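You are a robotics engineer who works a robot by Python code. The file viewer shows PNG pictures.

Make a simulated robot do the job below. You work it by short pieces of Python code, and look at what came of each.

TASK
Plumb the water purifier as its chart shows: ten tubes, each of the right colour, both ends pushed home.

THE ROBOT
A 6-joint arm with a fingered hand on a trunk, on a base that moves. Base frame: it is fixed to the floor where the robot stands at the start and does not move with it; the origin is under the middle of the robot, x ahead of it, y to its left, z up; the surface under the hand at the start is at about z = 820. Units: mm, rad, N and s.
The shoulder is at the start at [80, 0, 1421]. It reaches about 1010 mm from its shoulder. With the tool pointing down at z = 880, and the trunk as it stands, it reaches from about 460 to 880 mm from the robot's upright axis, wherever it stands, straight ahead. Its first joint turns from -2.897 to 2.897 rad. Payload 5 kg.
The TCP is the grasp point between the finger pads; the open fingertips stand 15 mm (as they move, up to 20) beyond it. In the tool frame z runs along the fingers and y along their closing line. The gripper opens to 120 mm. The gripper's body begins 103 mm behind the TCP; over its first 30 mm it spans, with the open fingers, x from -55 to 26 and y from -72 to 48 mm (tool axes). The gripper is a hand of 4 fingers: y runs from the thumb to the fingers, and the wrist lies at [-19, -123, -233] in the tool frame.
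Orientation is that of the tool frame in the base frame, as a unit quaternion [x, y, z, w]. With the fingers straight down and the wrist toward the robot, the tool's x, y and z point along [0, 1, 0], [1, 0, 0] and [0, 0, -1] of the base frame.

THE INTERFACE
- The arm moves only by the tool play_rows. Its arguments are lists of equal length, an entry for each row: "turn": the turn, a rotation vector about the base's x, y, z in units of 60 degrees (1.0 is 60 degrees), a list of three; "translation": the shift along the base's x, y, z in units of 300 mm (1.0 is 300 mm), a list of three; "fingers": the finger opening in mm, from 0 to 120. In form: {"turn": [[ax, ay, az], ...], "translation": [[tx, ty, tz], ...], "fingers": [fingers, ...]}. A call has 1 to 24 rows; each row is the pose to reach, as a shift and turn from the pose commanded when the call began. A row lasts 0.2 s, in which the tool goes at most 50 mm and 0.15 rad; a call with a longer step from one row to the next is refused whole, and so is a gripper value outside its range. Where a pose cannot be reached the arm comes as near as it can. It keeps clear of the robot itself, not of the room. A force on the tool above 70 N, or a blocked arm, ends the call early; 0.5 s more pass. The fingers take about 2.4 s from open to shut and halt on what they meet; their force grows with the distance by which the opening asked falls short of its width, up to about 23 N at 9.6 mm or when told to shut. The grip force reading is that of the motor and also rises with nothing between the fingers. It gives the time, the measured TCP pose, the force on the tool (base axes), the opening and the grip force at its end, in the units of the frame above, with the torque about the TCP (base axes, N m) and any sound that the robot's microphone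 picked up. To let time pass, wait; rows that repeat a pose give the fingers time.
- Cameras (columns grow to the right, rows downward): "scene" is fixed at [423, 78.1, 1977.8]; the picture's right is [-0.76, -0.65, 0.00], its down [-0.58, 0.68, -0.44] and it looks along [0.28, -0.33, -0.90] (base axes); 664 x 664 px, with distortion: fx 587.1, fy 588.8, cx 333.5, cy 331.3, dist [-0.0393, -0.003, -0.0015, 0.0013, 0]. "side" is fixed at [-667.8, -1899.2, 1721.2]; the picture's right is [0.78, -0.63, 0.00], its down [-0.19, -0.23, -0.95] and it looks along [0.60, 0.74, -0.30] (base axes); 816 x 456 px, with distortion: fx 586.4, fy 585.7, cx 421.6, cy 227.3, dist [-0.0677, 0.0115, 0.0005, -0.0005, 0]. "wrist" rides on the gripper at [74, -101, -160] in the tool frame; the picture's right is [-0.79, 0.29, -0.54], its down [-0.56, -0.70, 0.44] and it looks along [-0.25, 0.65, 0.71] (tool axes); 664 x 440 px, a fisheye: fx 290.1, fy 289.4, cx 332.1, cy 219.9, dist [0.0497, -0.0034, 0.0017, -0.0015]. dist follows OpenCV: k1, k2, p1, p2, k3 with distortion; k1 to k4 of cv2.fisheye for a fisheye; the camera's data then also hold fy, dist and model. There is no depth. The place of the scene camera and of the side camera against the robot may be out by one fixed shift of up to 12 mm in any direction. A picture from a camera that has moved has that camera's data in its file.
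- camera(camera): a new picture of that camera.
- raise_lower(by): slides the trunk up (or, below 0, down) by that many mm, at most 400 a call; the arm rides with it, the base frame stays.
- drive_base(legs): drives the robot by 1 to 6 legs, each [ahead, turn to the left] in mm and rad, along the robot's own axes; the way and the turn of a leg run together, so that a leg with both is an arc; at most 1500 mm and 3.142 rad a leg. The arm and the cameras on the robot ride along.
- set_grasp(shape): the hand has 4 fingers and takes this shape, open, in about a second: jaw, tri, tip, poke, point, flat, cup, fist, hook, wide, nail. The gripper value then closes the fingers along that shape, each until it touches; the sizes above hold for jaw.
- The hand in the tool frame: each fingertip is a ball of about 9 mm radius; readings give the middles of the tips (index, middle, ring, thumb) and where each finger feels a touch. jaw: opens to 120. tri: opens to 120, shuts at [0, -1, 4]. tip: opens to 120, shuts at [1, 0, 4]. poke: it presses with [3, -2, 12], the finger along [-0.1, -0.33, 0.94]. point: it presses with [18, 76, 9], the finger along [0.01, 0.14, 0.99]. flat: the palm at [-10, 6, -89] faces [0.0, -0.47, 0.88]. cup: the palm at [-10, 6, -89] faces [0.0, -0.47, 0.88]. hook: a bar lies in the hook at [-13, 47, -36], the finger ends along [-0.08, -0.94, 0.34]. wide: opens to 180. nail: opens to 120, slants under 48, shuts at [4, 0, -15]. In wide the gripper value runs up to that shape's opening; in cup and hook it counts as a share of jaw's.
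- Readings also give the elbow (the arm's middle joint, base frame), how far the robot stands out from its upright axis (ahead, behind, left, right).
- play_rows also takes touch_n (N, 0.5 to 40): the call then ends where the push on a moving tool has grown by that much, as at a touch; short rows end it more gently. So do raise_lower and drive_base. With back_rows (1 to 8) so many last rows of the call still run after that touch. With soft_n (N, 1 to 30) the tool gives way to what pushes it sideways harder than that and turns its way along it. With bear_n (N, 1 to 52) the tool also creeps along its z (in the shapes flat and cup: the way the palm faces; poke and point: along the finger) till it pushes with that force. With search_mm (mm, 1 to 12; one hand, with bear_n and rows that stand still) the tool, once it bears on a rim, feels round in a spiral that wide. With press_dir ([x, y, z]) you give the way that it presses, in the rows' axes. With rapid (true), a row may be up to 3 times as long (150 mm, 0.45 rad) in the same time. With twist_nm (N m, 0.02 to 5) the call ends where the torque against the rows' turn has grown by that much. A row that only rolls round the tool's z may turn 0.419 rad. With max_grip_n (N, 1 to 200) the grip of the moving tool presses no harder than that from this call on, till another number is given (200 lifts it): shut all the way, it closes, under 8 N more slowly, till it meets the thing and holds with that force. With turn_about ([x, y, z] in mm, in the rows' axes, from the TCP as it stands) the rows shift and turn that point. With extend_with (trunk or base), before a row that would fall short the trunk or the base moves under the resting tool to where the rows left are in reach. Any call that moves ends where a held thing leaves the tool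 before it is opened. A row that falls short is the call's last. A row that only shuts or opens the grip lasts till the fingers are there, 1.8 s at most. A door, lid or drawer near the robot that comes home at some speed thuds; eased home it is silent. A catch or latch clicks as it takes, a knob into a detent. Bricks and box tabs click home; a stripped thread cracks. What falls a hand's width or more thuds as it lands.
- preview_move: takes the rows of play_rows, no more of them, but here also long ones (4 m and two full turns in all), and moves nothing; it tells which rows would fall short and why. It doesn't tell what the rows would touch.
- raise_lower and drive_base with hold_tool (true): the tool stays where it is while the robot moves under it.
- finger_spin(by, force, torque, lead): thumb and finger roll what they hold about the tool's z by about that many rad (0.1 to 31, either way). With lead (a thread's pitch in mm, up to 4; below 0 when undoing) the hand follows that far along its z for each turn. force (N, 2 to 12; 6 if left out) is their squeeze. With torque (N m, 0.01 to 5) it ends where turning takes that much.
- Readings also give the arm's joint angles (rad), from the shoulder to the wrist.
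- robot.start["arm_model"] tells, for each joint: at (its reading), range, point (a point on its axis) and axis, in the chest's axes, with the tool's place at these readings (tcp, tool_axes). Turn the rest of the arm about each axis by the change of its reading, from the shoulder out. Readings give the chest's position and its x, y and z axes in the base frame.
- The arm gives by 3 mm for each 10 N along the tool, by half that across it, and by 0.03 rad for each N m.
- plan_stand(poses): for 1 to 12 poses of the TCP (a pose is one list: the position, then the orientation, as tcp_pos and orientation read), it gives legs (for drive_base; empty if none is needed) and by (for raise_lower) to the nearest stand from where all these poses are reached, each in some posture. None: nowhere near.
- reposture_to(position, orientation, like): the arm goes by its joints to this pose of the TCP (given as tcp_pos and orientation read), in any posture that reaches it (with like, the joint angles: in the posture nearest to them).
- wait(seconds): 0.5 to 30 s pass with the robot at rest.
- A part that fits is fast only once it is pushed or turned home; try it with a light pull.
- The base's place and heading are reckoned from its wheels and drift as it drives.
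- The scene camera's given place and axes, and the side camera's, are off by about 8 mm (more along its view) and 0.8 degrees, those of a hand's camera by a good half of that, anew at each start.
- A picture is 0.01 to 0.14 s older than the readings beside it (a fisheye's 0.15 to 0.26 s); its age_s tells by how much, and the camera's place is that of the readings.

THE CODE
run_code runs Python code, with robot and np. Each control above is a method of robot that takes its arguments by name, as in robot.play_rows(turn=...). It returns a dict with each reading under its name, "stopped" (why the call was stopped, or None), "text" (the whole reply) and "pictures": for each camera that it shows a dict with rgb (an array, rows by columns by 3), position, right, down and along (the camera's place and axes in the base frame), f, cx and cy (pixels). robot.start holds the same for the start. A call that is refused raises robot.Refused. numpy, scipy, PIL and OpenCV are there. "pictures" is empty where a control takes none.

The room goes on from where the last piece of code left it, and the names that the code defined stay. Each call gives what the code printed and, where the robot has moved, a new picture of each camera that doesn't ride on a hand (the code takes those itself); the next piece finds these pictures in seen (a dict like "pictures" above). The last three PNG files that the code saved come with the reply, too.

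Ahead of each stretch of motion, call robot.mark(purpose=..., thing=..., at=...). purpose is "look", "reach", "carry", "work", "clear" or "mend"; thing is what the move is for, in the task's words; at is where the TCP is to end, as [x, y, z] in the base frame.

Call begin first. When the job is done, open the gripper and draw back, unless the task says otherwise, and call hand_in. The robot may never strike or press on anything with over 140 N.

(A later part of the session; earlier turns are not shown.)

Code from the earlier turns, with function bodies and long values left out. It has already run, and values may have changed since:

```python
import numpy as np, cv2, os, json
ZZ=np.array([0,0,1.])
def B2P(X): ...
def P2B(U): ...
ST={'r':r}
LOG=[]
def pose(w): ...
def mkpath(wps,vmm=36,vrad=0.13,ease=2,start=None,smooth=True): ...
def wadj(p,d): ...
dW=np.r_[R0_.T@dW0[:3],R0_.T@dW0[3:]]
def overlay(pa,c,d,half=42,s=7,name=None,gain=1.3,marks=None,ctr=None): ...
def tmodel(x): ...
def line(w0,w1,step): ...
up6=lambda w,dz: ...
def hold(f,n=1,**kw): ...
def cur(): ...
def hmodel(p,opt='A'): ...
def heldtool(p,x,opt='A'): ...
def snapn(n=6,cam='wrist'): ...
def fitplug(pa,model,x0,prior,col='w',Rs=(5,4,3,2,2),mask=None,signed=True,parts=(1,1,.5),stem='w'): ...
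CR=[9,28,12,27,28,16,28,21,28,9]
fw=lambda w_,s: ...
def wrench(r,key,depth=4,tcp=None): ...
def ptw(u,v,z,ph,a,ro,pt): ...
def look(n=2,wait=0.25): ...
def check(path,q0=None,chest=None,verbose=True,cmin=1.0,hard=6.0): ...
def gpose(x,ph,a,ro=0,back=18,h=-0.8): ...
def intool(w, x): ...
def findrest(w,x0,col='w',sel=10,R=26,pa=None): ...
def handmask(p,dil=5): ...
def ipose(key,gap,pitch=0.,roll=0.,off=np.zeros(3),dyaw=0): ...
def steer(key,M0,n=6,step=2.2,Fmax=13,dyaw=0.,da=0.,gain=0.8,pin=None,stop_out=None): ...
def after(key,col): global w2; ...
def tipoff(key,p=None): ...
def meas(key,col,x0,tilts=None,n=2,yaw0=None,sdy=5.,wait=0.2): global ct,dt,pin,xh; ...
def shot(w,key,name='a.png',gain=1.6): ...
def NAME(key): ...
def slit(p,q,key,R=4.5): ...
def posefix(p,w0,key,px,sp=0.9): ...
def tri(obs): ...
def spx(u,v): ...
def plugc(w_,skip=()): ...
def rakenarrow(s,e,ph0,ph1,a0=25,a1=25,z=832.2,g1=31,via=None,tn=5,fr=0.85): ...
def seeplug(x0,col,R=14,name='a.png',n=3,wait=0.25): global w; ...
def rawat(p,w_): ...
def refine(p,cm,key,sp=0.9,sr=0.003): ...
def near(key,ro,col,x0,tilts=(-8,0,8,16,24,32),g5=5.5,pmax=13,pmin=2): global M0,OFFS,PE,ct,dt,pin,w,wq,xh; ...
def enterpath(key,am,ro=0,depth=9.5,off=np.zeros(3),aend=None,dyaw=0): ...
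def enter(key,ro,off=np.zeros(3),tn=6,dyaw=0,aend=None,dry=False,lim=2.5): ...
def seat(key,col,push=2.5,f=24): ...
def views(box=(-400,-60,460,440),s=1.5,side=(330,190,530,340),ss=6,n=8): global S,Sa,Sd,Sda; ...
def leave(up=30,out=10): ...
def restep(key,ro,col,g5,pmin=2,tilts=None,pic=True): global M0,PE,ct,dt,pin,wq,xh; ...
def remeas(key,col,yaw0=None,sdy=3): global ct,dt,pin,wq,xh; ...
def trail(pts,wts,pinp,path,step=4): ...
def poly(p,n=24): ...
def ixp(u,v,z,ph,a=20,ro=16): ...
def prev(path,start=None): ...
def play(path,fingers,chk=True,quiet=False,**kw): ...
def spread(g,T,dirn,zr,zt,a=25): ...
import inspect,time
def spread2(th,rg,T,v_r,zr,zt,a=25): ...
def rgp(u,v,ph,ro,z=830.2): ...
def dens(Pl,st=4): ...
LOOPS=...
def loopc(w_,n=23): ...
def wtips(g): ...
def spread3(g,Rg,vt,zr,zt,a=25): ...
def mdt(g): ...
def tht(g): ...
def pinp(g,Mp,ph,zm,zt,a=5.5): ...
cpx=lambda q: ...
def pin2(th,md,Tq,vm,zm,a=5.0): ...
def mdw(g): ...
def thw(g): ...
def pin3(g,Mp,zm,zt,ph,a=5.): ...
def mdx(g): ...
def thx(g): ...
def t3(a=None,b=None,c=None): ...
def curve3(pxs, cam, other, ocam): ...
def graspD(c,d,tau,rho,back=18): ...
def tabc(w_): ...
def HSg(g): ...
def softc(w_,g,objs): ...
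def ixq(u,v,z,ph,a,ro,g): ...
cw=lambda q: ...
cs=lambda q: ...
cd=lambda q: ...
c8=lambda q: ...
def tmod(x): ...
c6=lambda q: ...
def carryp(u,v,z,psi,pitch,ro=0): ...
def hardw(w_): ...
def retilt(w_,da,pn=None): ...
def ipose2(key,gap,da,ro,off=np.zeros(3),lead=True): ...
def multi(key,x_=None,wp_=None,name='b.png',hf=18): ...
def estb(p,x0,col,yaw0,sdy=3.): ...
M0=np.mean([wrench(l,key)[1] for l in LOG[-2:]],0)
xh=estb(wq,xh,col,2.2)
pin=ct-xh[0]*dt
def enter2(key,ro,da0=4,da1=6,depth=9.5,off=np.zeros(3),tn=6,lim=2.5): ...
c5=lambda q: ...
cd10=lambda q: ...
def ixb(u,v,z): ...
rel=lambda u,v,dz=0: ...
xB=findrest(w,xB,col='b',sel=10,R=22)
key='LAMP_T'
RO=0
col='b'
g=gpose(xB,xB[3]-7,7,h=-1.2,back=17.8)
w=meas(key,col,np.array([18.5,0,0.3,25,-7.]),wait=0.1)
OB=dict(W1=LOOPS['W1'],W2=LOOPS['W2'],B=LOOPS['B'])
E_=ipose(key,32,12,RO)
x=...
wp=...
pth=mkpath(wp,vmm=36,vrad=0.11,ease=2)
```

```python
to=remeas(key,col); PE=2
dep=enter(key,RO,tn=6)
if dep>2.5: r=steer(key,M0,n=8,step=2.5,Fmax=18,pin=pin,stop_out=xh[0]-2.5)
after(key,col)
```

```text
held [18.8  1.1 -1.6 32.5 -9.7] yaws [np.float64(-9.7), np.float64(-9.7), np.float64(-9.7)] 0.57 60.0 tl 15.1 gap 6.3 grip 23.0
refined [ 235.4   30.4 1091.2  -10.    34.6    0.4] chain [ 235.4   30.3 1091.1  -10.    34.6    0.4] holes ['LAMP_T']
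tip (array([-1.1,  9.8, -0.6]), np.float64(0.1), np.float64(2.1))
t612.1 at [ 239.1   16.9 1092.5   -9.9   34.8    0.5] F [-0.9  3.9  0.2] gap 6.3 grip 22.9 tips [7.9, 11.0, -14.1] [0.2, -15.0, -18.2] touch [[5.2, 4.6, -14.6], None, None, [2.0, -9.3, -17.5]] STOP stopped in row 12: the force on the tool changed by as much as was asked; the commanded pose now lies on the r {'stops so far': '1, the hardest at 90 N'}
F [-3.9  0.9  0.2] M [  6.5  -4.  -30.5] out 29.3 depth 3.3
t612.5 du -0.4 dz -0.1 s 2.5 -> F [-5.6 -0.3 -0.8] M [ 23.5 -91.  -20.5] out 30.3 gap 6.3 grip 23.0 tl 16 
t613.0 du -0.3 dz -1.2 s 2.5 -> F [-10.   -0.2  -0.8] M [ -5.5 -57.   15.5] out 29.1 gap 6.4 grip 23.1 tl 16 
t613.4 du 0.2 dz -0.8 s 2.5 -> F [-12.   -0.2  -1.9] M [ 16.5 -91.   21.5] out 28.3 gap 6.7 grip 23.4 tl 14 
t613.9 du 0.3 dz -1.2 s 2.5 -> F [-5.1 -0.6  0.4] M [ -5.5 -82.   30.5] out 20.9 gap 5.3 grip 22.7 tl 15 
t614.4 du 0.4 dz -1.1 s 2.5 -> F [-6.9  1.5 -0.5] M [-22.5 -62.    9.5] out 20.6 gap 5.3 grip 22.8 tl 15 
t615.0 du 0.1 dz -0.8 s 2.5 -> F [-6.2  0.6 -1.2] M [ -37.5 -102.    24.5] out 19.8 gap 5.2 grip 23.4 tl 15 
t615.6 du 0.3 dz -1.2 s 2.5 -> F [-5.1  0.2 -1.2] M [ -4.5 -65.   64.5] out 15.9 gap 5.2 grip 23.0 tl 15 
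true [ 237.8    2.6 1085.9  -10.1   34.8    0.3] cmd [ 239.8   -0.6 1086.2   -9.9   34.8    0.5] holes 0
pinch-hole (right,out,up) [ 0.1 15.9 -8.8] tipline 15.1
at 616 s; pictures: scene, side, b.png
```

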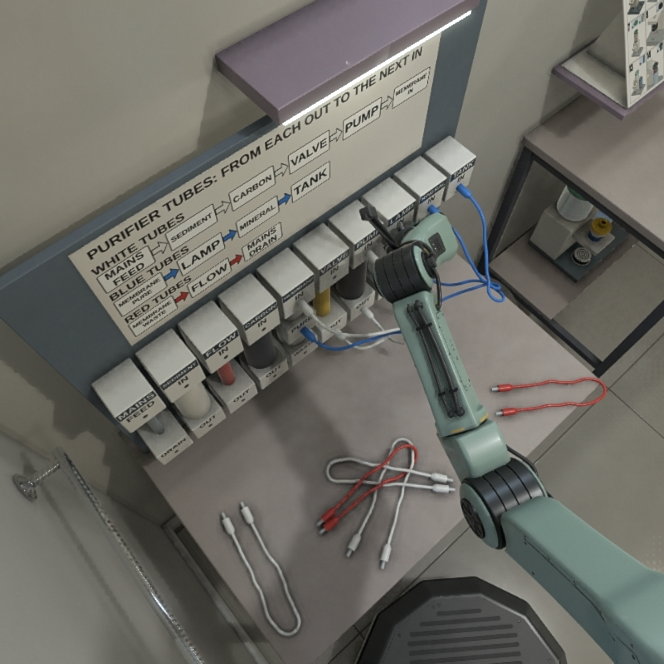

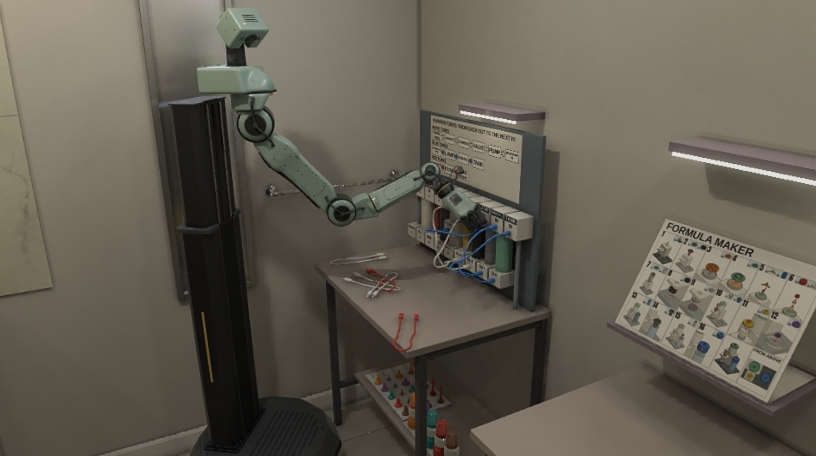

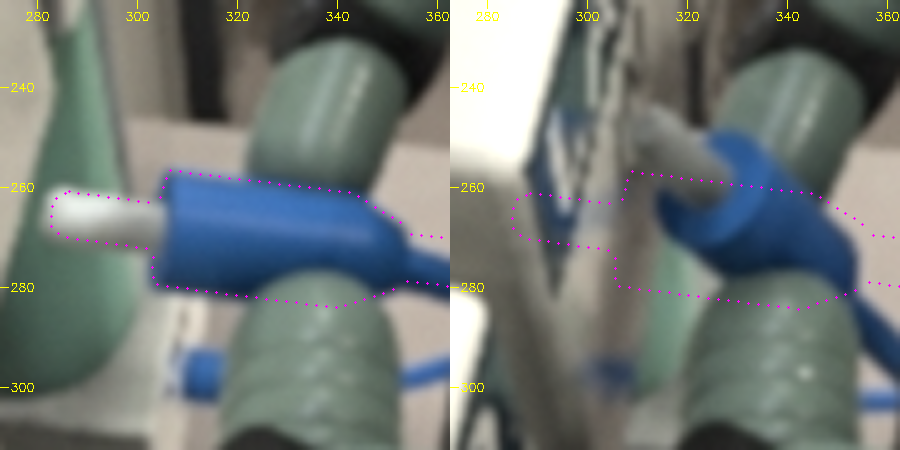

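```python
robot.mark(purpose='mend',thing=NAME(key),at=P2B(fw(cur(),-18)[:3]).tolist())
c0=cur(); r=play([fw(c0,-5),fw(c0,-12),fw(c0,-18)],0,chk=False)
w=look(3,0.1); pa=wadj(w,dW); m=handmask(w,3); f=hmodel(w); out=[]
for tl in (-45,-35,-25,-15):
  for yw in (-10,0):
    x0=np.array([18.5,0.8,0,tl,yw]); x,inf=fitplug(pa,f,x0,lambda x:1.5*(x-[18.5,0.8,0,-25,-9])/np.array([3,0.6,2,40,6]),col='b',stem='g',mask=m,Rs=(6,4,3,2,2),parts=(.7,1,0.3)); out.append((inf['W'],inf['rms'],x))
out.sort(key=lambda a:-a[0]*(1-a[1]**2/1.5))
for o in out[:5]: print(o[0],o[1],o[2].round(1))
xh=out[0][2]; ct,dt=heldtool(w,xh); pin=ct-xh[0]*dt; overlay(pa,*f(xh),name='a.png',half=55,s=8,gain=1.5); print(w['r'].get('touch'),w['r']['grasp_force'],w['r']['finger_gap'],CR,tipoff(key,w['true']),list(w['holes']))
multi(key,hf=22)
```

```text
t617.0 at [ 238.7   19.8 1087.8  -10.1   34.5    0. ] F [ 0.1  0.1 -0.7] gap 5.1 grip 22.4 tips [7.1, 10.1, -15.1] [0.6, -13.6, -18.4] touch [[6.0, 4.8, -15.5], None, None, [2.7, -8.9, -16.9]] {'stops so far': '1, the hardest at 90 N'}
true [ 238.6   18.5 1086.3   -9.9   34.3    0.1] cmd [ 239.7   17.4 1086.2   -9.9   34.8    0.5] holes 1
55.0 0.46 [ 17.2   0.8  -0.1 -20.2  -9.3]
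55.0 0.47 [ 17.2   0.8  -0.1 -20.2  -9.3]
55.0 0.47 [ 17.2   0.8  -0.1 -20.2  -9.3]
55.0 0.47 [ 17.2   0.8  -0.1 -20.2  -9.3]
55.0 0.47 [ 17.2   0.8  -0.1 -20.2  -9.3]
[[6.0, 4.8, -15.5], None, None, [2.7, -8.9, -16.9]] 22.4 5.1 [9, 28, 12, 27, 28, 16, 28, 21, 28, 9] (array([ 0.3, 13.1, 17.3]), np.float64(-3.5), np.float64(46.0)) ['LAMP_T']
at 617 s; pictures: scene, side, a.png, b.png
```

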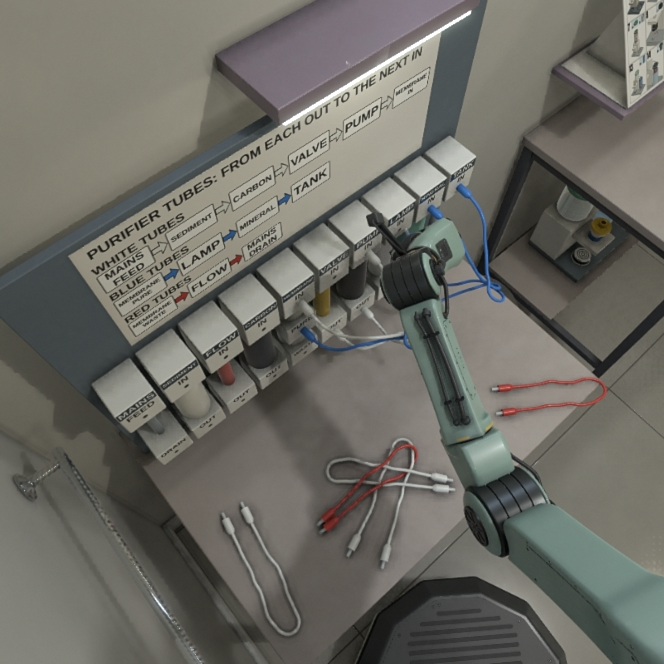

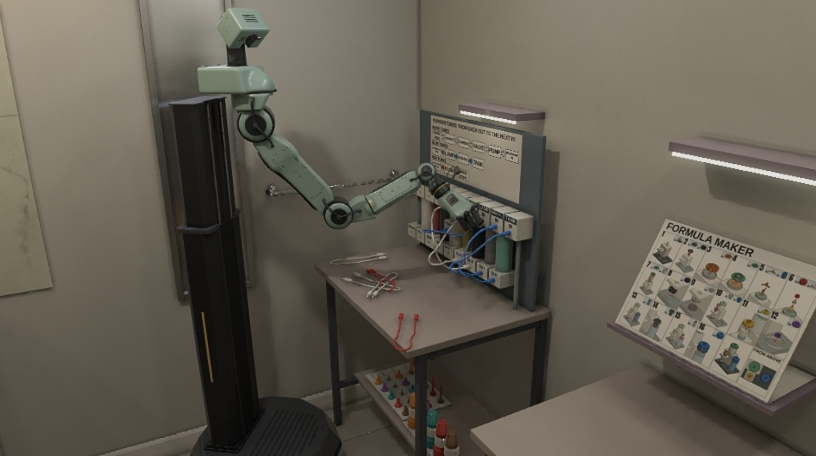

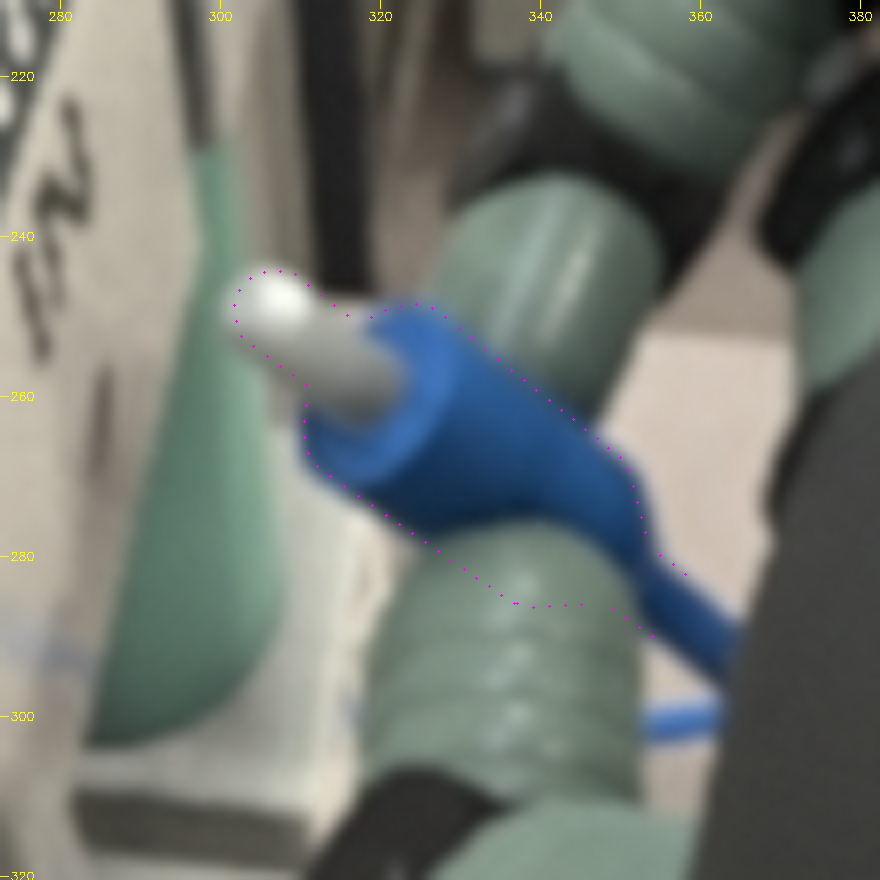

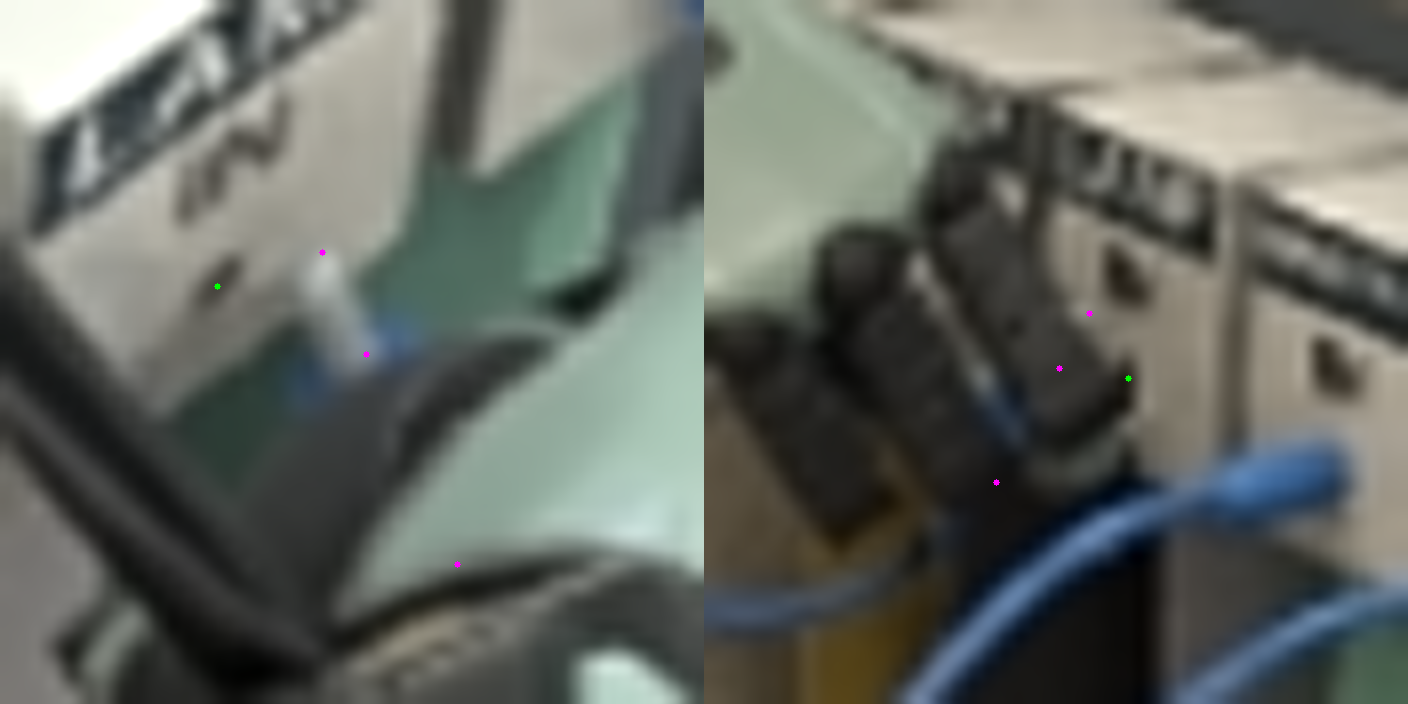

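```python
ST['cmd']=w['true'].copy(); TIP=ct+13.8*dt
def pinw(u,v,z,a,ph=-9.5): return ptw(u,v,z,ph,a,0.3,pin)
def tipw(u,v,z,a,ph=-9.5): return ptw(u,v,z,ph,a,0.3,TIP)
for u0 in (222,227,232):
    A_=tipw(u0,-14,1079,13); t_,R_=pose(A_); q=B2P(t_+R_@pin); B_=pinw(q[0],17,1085.5,28)
    print(u0,q.round(1),hardw(A_),plugc(A_),hardw(B_),plugc(B_),plugc((A_+B_)/2))
```

```text
222 [ 222.6   12.1 1062.2] 14(5) (-5.0, 'PUMP_T', 13) 41(9) (1.0, 'PUMP_T', 13) (-5.0, 'PUMP_T', 13)
227 [ 227.6   12.1 1062.2] 14(5) (-0.0, 'PUMP_T', 13) 41(9) (5.0, 'PUMP_T', 13) (-1.0, 'PUMP_T', 13)
232 [ 232.6   12.1 1062.2] 14(5) (5.0, 'PUMP_T', 13) 41(9) (9.0, 'PUMP_T', 13) (4.0, 'PUMP_T', 13)
at 617 s; pictures: none, as the robot has not moved
```

```python
u0=234.5
A0=tipw(u0,6,1082,15); A1=tipw(u0,1,1078.5,13); A2=tipw(u0,-14,1079,13); print(plugc(A2),plugc(pinw(u0+.6,17,1085.5,28)))
pth=np.r_[mkpath([tipw(u0,14,1108,25),A0,A1],vmm=12,vrad=0.09,ease=1),line(A1,A2,4)]
print([hardw(x) for x in pth],[plugc(x)[0] for x in pth])
r=play(pth,0,touch_n=3,chk=False)
time.sleep(0.2); wq=snapn(3); x0=xh.copy(); xh=estb(wq,xh,col,-9.3); ct,dt=heldtool(wq,xh); pin=ct-xh[0]*dt; TIP=ct+13.8*dt
print(tipoff(key)); overlay(wadj(wq,dW),*hmodel(wq)(xh),name='a.png',half=55,s=8,gain=1.5); multi(key,hf=22)
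```

```text
(7.0, 'PUMP_T', 13) (9.0, 'MIN_T', 15)
['55(9)', '55(9)', '52(9)', '46(7)', '36(7)', '29(5)', '26(5)', '22(5)', '18(5)', '14(5)'] [20.0, 21.0, 19.0, 15.0, 12.0, 10.0, 9.0, 8.0, 7.0, 7.0]
t620.2 at [ 236.4   12.1 1045.3   -9.8   13.3    0.2] F [-1.   0.9 -0.2] gap 5.0 grip 23.5 tips [7.1, 10.1, -15.1] [-0.2, -14.4, -18.6] touch [[5.8, 5.7, -15.4], None, None, [2.6, -8.8, -17.0]] {'stops so far': '1, the hardest at 90 N'}
held [ 17.2   0.1  -0.1 -20.2  -9.3] 0.0 0.0 [np.float64(-20.0), np.float64(-20.0), np.float64(-20.0)] gap 5.0 grip 23.5
(array([ -1.1,  -6.9, -31. ]), np.float64(-1.3), np.float64(31.0))
at 620 s; pictures: scene, side, a.png, b.png
```

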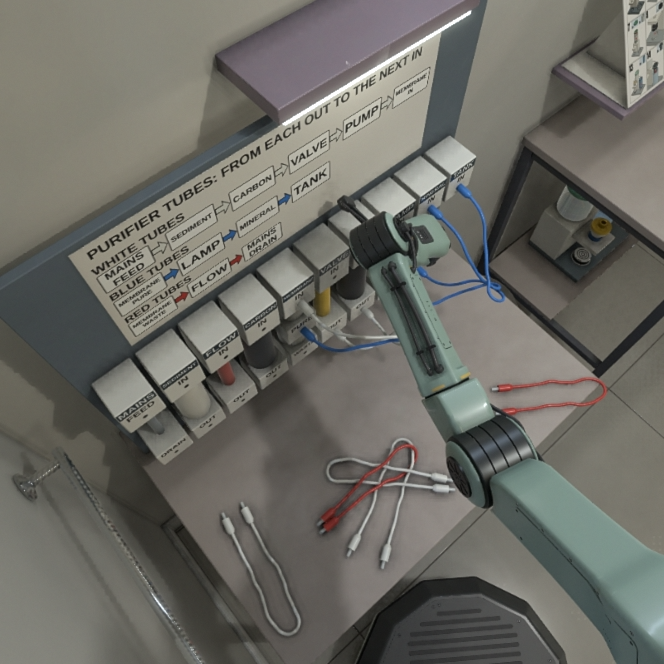

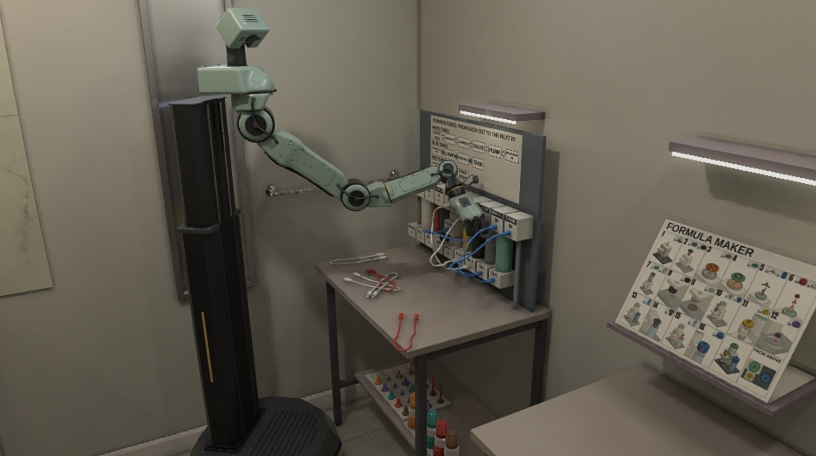

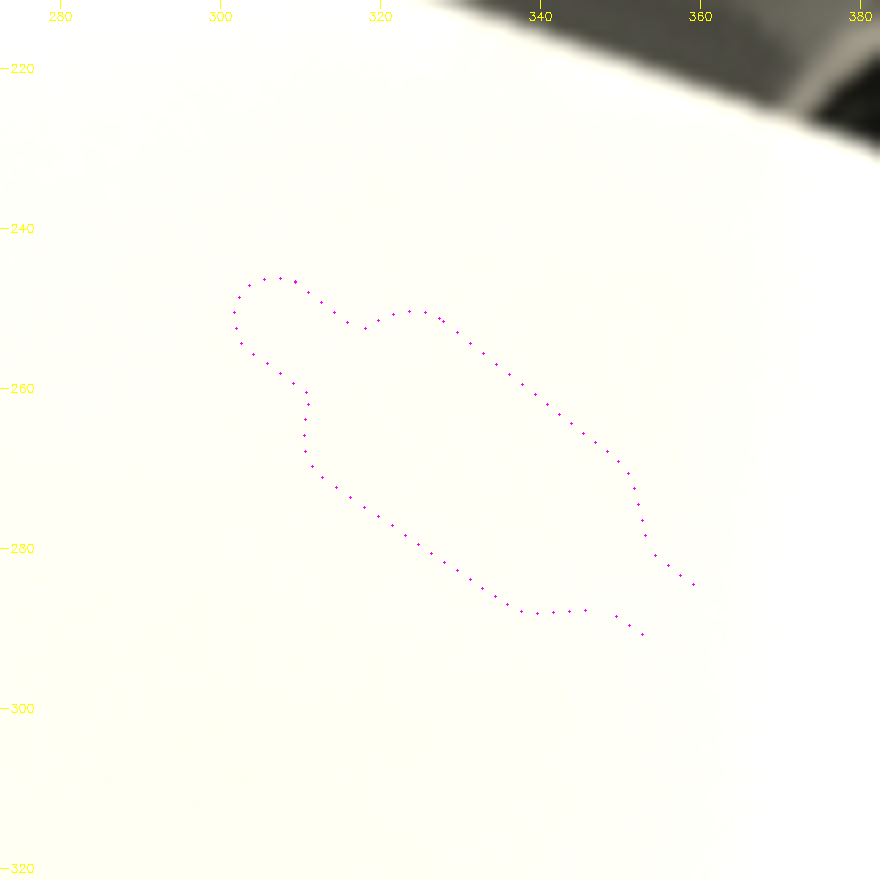

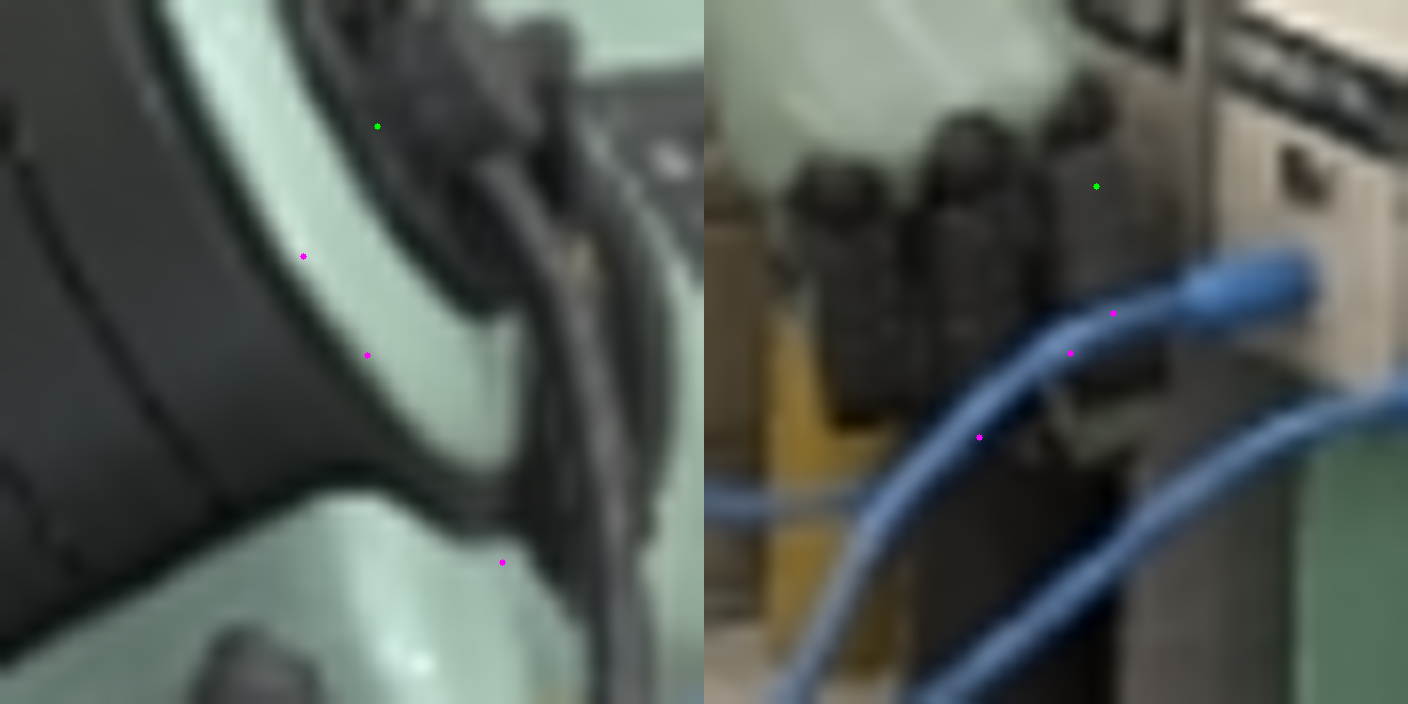

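```python
xh[1]=0.8; ct,dt=heldtool(wq,xh); pin=ct-xh[0]*dt
t_,R_=pose(cur()); q=B2P(t_+R_@pin); pth=[]
for k in np.linspace(0,1,11)[1:]:
    z=q[2]+(1085.5-q[2])*k; v=-13.6+np.sqrt(31**2-min(17,1085.2-z)**2) if z<1085.2 else 17.4; v=max(v,q[1])
    pth.append(pinw(q[0],v,z,13+15*k**1.5))
r=play(pth,0,touch_n=8,chk=False); print(wrench(r,key)[0])
c0=cur(); r=play([fw(up6(c0,-1.5),-4),fw(up6(c0,-1),-12),fw(up6(c0,8),-20),fw(up6(c0,20),-24),fw(up6(c0,24),-25)],0,chk=False)
w=look(3,0.2); pa=wadj(w,dW); m=handmask(w,3); f=hmodel(w); out=[]
for tl in (0,10,18,26,34):
    x0=np.array([17.5,0.8,0,tl,-9.3]); x,inf=fitplug(pa,f,x0,lambda x:1.5*(x-[17.3,0.8,0,20,-9.3])/np.array([3,0.6,2,40,3]),col='b',stem='g',mask=m,Rs=(6,4,3,2,2),parts=(.7,1,0.0)); out.append((inf['W'],inf['rms'],x))
out.sort(key=lambda a:-a[0]*(1-a[1]**2/1.5))
for o in out[:4]: print(o[0],o[1],o[2].round(1))
xh=out[0][2]; ct,dt=heldtool(w,xh); pin=ct-xh[0]*dt; ST['cmd']=w['true'].copy(); print(list(w['holes']),tipoff(key)); shot(w,key); multi(key,hf=20)
```

```text
t623.0 at [ 234.9   13.6 1069.1   -9.9   28.2    0.5] F [-0.1  0.6 -2.1] gap 3.2 grip 22.4 tips [6.8, 8.5, -14.4] [-0.2, -14.4, -18.6] touch [[6.4, 4.8, -16.2], None, None, [1.9, -9.8, -18.3]] {'stops so far': '1, the hardest at 90 N'}
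[-0.6  0.1 -2.1]
t624.4 at [ 235.7   39.3 1093.   -10.1   28.3    0.5] F [-0.6 -0.7  0.6] gap 2.5 grip 10.0 tips [4.3, 9.4, -13.9] [1.9, -15.0, -17.1] touch [[5.7, 4.9, -14.6], None, None, [3.2, -8.4, -17.3]] {'stops so far': '1, the hardest at 90 N'}
true [ 236.2   38.4 1092.3   -9.9   28.2    0.5] cmd [ 236.6   37.7 1092.9   -9.5   28.     0.3] holes 1
73.0 0.43 [17.7  1.4 -3.7 19.5 -8.6]
73.0 0.43 [17.7  1.4 -3.7 19.5 -8.6]
73.0 0.44 [17.6  1.4 -3.7 18.7 -8.9]
73.0 0.44 [17.6  1.4 -3.7 18.7 -8.9]
['LAMP_T'] (array([ 0.4, 19. ,  5.8]), np.float64(1.1), np.float64(8.6))
at 625 s; pictures: scene, side, a.png, b.png
```

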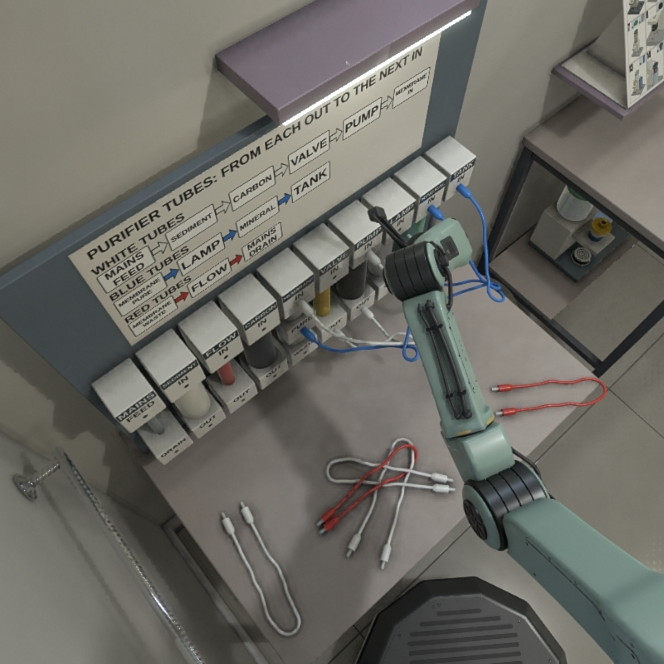

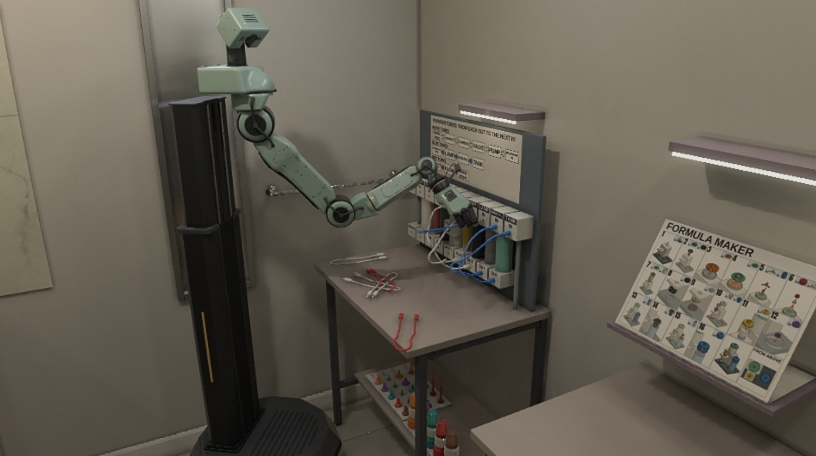

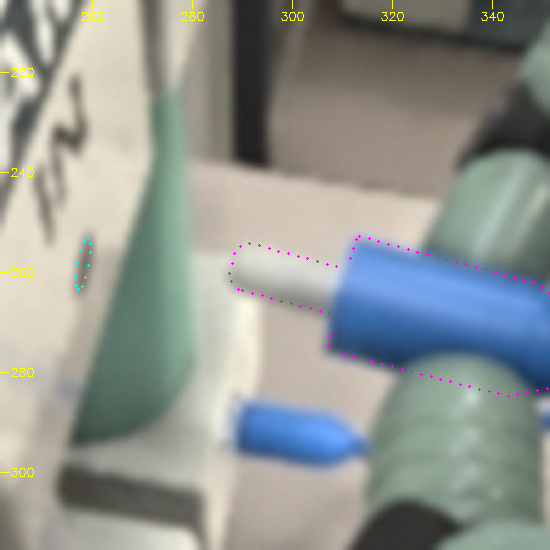

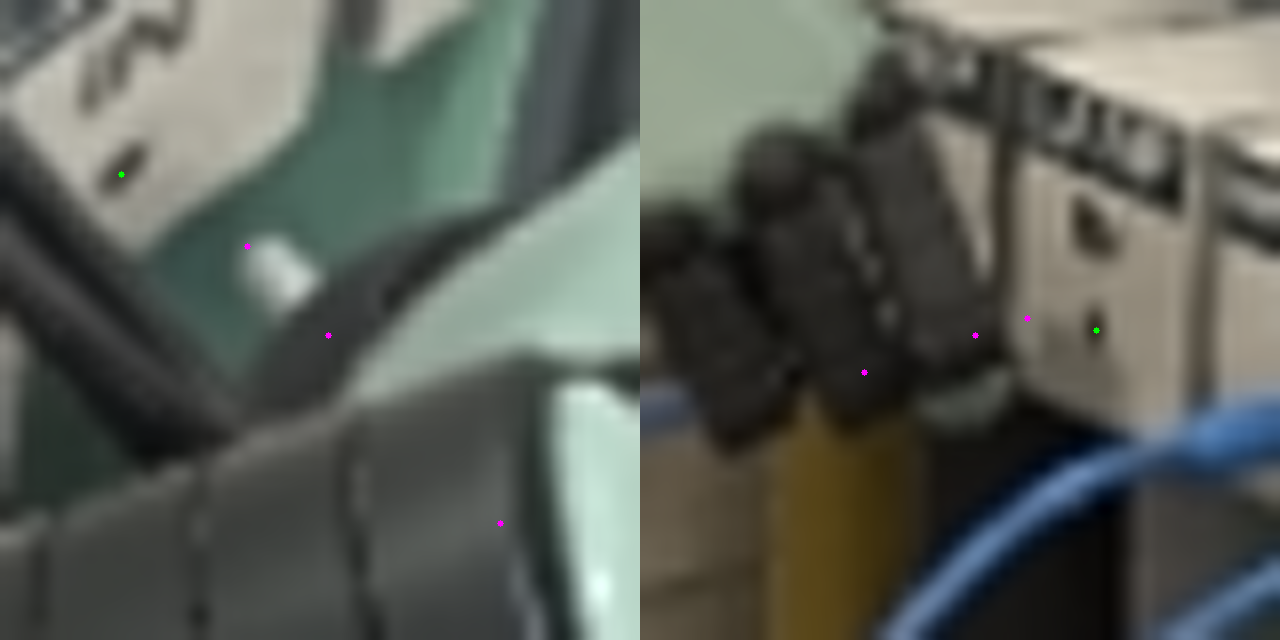

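```python
def remeasb(key,col,sdy=2.):
    global wq,xh,ct,dt,pin
    time.sleep(0.15); wq=snapn(2); pa=wadj(wq,dW); x0=xh.copy()
    xh,inf=fitplug(pa,hmodel(wq),x0,lambda x:1.5*(x-x0)/np.array([3,0.6,1.5,30,sdy]),col=col,stem='g',mask=handmask(wq,3),Rs=(5,3,2,2),parts=(.7,1,0))
    ct,dt=heldtool(wq,xh); pin=ct-xh[0]*dt; print('held',xh.round(1),inf['rms'],inf['W'],'gap',wq['r']['finger_gap'],'grip',wq['r']['grasp_force'])
    ST['cmd']=refine(wq,cur(),key); to=tipoff(key); print('tip',to); return to
robot.mark(purpose='carry',thing=NAME(key),at=P2B(ipose(key,4,3,RO)[:3]).tolist())
r=play(mkpath([ipose(key,10,3,RO,off=-0.6*ZZ),ipose(key,4,3,RO,off=-0.3*ZZ)],vmm=8,vrad=0.06,ease=1),0,chk=False)
M0=np.mean([wrench(l,key)[1] for l in LOG[-2:]],0)
to=remeasb(key,col); shot(wq,key); multi(key,hf=16)
```

```text
t625.7 at [ 237.    26.4 1090.8   -8.9   22.4    0.4] F [-1.1  0.3  0.4] gap 2.9 grip 10.7 tips [6.3, 9.5, -14.3] [1.8, -13.8, -17.0] touch [[6.3, 4.9, -16.0], None, None, [2.7, -8.7, -17.9]] {'stops so far': '1, the hardest at 90 N'}
held [16.7  1.2 -3.  24.2 -8.3] 0.41 74.0 gap 2.9 grip 10.7
refined [ 235.8   25.6 1089.5   -8.8   22.5    0.4] chain [ 236.1   25.5 1088.8   -8.7   22.5    0.4] holes ['LAMP_T']
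tip (array([ 0.6,  4. , -2.4]), np.float64(0.3), np.float64(-1.7))
at 628 s; pictures: scene, side, a.png, b.png
```

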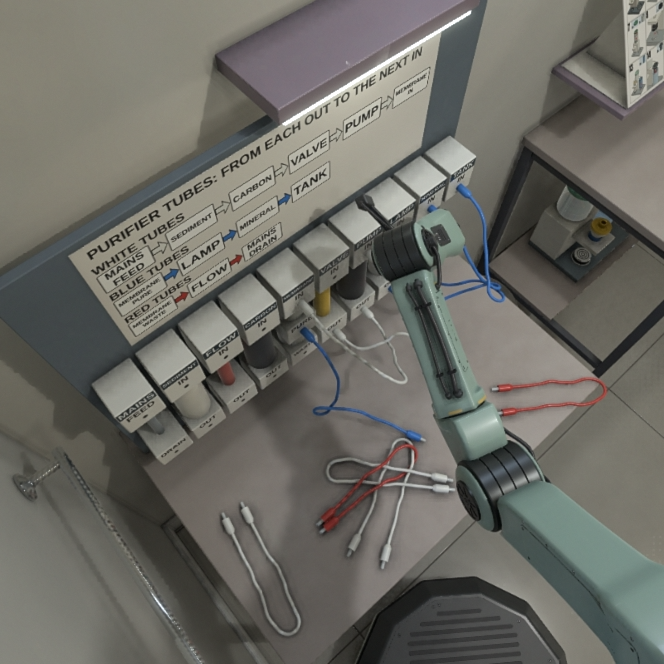

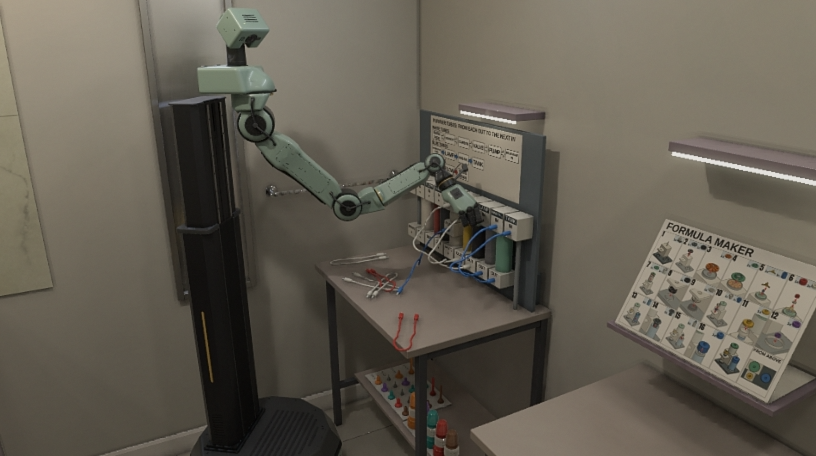

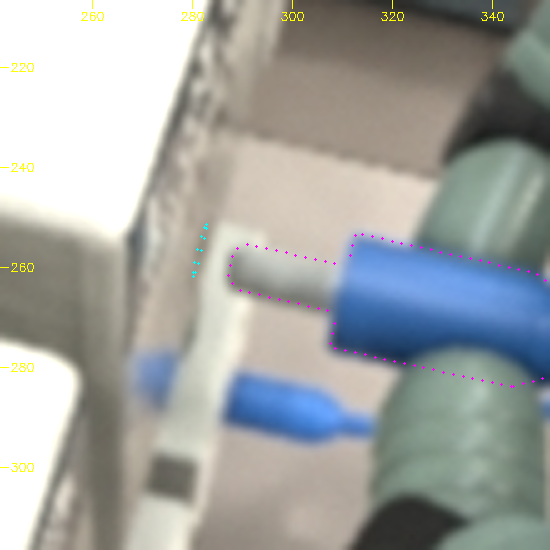

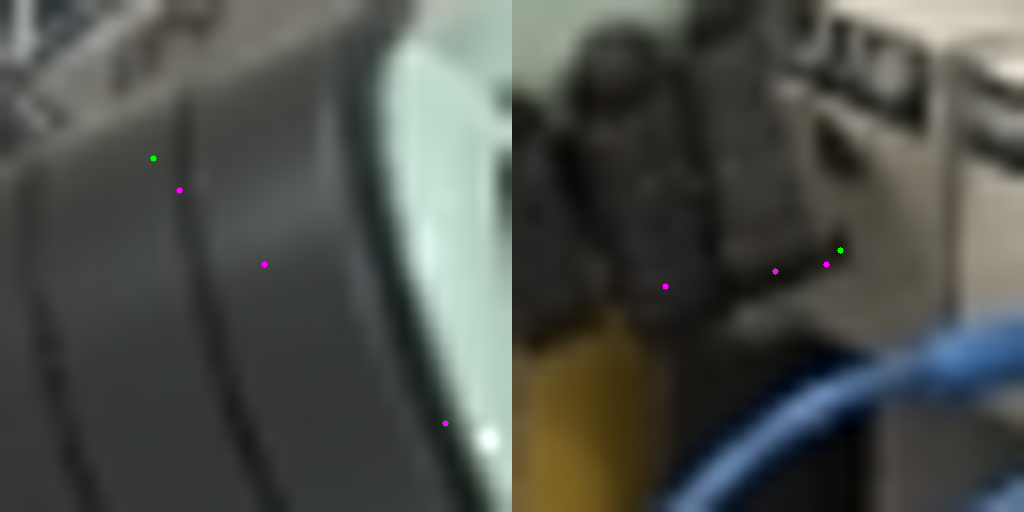

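```python
import inspect,time
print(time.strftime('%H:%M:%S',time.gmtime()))
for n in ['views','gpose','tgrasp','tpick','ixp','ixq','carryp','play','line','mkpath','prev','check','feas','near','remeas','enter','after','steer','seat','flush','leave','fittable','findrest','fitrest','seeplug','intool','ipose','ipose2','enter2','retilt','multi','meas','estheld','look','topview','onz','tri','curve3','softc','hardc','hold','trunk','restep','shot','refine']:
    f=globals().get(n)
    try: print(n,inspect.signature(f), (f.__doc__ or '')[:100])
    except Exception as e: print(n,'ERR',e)
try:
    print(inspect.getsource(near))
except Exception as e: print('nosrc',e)
print(cur())
views((-400,460,-20,430),2.0)
```

```text
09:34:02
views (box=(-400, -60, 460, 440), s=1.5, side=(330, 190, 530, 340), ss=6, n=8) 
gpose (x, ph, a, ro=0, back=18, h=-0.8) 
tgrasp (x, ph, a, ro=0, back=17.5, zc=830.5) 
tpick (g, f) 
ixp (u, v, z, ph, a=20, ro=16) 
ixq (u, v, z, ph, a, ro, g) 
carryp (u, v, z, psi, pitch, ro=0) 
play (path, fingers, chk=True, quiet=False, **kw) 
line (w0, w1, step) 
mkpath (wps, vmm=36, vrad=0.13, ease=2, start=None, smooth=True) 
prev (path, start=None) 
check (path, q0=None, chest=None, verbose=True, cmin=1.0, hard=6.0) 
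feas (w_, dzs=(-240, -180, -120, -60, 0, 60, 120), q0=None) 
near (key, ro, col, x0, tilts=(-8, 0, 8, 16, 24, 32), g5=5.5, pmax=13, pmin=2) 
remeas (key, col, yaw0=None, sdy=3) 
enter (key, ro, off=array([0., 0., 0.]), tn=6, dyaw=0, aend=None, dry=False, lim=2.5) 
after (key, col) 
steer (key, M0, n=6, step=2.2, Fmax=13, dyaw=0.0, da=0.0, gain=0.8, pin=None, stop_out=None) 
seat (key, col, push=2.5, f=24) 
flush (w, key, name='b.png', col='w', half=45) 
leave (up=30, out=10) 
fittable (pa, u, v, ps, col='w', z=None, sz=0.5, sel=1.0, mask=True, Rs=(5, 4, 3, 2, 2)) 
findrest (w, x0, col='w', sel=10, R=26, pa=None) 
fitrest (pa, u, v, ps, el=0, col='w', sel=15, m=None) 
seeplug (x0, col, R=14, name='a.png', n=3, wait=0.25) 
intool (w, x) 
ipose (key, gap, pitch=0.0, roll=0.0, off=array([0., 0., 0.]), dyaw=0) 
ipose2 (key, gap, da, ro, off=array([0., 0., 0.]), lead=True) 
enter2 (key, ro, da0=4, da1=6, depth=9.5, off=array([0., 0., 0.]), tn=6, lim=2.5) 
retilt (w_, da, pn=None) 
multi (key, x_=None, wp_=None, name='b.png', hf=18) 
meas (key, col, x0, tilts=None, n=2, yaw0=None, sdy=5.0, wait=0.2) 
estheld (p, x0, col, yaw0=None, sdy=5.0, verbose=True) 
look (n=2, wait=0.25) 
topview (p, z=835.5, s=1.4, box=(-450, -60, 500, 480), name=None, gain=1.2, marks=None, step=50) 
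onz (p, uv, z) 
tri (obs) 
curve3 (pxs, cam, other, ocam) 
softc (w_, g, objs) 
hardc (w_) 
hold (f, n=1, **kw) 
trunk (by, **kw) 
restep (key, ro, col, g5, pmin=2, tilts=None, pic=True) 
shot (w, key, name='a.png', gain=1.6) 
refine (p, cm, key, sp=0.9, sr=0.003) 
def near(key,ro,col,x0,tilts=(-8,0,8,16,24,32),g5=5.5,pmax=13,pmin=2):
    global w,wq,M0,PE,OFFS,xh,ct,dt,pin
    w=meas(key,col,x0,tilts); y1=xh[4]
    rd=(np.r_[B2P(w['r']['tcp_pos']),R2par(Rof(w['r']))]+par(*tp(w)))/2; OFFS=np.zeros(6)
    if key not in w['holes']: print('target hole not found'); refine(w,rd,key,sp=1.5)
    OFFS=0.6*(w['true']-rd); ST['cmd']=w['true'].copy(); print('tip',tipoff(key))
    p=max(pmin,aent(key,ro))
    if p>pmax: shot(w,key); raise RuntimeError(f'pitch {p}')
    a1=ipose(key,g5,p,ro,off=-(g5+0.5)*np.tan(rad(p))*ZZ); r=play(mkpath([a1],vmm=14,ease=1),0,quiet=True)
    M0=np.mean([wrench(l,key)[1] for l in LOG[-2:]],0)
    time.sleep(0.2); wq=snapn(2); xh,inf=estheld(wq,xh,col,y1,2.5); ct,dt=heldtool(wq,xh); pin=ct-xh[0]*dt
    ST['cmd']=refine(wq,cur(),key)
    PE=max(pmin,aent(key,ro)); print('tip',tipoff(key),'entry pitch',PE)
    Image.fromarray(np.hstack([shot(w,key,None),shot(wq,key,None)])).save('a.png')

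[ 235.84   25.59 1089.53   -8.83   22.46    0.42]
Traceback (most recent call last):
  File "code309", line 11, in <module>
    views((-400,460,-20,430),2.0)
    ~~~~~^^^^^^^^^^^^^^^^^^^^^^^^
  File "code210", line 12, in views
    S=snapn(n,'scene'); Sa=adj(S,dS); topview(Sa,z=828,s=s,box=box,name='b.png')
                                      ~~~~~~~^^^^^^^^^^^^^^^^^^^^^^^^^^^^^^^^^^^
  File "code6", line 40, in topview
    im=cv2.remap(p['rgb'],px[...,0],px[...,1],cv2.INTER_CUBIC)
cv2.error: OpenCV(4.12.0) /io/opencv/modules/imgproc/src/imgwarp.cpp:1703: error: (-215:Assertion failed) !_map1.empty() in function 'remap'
at 628 s; pictures: none, as the robot has not moved
```

```python
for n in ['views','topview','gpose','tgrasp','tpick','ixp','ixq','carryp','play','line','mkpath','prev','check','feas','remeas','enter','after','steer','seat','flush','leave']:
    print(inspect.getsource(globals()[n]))
views((-400,-20,460,440),1.6)
```

```text
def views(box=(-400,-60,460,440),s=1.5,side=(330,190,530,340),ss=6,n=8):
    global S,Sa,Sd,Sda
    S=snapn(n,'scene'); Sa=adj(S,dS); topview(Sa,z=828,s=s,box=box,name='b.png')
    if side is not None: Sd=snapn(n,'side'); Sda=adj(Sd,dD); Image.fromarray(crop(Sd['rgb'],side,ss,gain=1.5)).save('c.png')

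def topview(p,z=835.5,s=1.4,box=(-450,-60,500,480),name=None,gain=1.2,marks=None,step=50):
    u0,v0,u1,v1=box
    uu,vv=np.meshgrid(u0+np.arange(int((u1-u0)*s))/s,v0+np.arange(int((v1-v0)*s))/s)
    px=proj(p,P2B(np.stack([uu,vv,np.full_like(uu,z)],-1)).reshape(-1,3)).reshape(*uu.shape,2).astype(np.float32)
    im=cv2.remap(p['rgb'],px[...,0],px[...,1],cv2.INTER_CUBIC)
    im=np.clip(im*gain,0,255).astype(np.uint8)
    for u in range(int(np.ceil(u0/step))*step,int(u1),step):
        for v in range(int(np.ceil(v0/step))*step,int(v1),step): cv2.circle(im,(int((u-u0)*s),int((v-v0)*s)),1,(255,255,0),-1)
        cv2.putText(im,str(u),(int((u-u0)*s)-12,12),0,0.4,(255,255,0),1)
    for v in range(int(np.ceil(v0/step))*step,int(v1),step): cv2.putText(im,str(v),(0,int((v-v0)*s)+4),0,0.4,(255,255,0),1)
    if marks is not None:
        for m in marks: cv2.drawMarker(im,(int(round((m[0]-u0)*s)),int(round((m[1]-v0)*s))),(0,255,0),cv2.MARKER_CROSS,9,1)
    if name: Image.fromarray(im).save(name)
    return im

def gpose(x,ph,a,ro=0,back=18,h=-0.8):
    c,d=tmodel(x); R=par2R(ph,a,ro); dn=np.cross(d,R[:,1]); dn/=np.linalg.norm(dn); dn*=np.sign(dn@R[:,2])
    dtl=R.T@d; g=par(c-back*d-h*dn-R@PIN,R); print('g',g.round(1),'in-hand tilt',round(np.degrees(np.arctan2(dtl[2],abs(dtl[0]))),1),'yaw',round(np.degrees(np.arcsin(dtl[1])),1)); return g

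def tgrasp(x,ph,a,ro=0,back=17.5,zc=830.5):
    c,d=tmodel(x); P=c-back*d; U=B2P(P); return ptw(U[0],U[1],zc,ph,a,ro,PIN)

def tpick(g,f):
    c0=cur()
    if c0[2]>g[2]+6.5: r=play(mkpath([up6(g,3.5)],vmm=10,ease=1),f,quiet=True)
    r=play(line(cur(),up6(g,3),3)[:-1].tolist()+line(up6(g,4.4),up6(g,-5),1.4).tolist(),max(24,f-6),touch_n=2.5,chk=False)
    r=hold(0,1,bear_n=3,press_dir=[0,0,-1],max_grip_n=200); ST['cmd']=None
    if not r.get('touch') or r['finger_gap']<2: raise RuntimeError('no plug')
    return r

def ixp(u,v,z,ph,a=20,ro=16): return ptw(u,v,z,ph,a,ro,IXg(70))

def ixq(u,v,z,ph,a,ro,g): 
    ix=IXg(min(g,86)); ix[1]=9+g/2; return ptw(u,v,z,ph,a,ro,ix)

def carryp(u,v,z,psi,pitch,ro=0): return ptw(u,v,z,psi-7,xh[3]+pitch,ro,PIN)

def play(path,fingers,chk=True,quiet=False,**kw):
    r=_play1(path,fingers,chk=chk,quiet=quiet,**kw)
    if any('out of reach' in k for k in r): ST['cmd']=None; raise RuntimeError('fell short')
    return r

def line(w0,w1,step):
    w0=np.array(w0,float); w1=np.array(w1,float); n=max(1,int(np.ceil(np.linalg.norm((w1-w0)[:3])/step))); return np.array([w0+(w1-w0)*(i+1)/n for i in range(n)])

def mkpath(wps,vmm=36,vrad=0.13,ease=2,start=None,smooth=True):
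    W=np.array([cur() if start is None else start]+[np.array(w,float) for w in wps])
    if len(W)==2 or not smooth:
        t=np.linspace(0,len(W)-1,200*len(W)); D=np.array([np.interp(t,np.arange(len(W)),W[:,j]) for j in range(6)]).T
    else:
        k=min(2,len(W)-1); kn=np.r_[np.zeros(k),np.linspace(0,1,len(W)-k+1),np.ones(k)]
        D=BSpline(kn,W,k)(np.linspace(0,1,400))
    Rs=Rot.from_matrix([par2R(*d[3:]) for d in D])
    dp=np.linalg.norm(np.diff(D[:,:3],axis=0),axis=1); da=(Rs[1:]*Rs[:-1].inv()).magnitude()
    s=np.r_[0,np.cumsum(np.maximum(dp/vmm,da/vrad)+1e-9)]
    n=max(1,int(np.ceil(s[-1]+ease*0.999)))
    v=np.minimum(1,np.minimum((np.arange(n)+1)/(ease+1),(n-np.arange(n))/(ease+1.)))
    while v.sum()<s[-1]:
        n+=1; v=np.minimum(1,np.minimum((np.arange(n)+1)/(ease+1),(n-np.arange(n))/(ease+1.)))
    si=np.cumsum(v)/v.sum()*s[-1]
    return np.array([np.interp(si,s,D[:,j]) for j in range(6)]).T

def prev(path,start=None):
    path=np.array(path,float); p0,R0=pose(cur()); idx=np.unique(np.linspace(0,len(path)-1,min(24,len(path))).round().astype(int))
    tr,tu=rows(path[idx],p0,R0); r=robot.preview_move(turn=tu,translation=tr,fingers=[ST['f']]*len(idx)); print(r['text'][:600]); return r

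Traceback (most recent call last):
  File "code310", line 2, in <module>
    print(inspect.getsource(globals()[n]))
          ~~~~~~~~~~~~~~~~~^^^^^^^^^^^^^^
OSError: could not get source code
at 628 s; pictures: none, as the robot has not moved
```

```python
views((-400,-20,460,440),1.6)
```

```text
at 628 s; pictures: b.png, c.png
```

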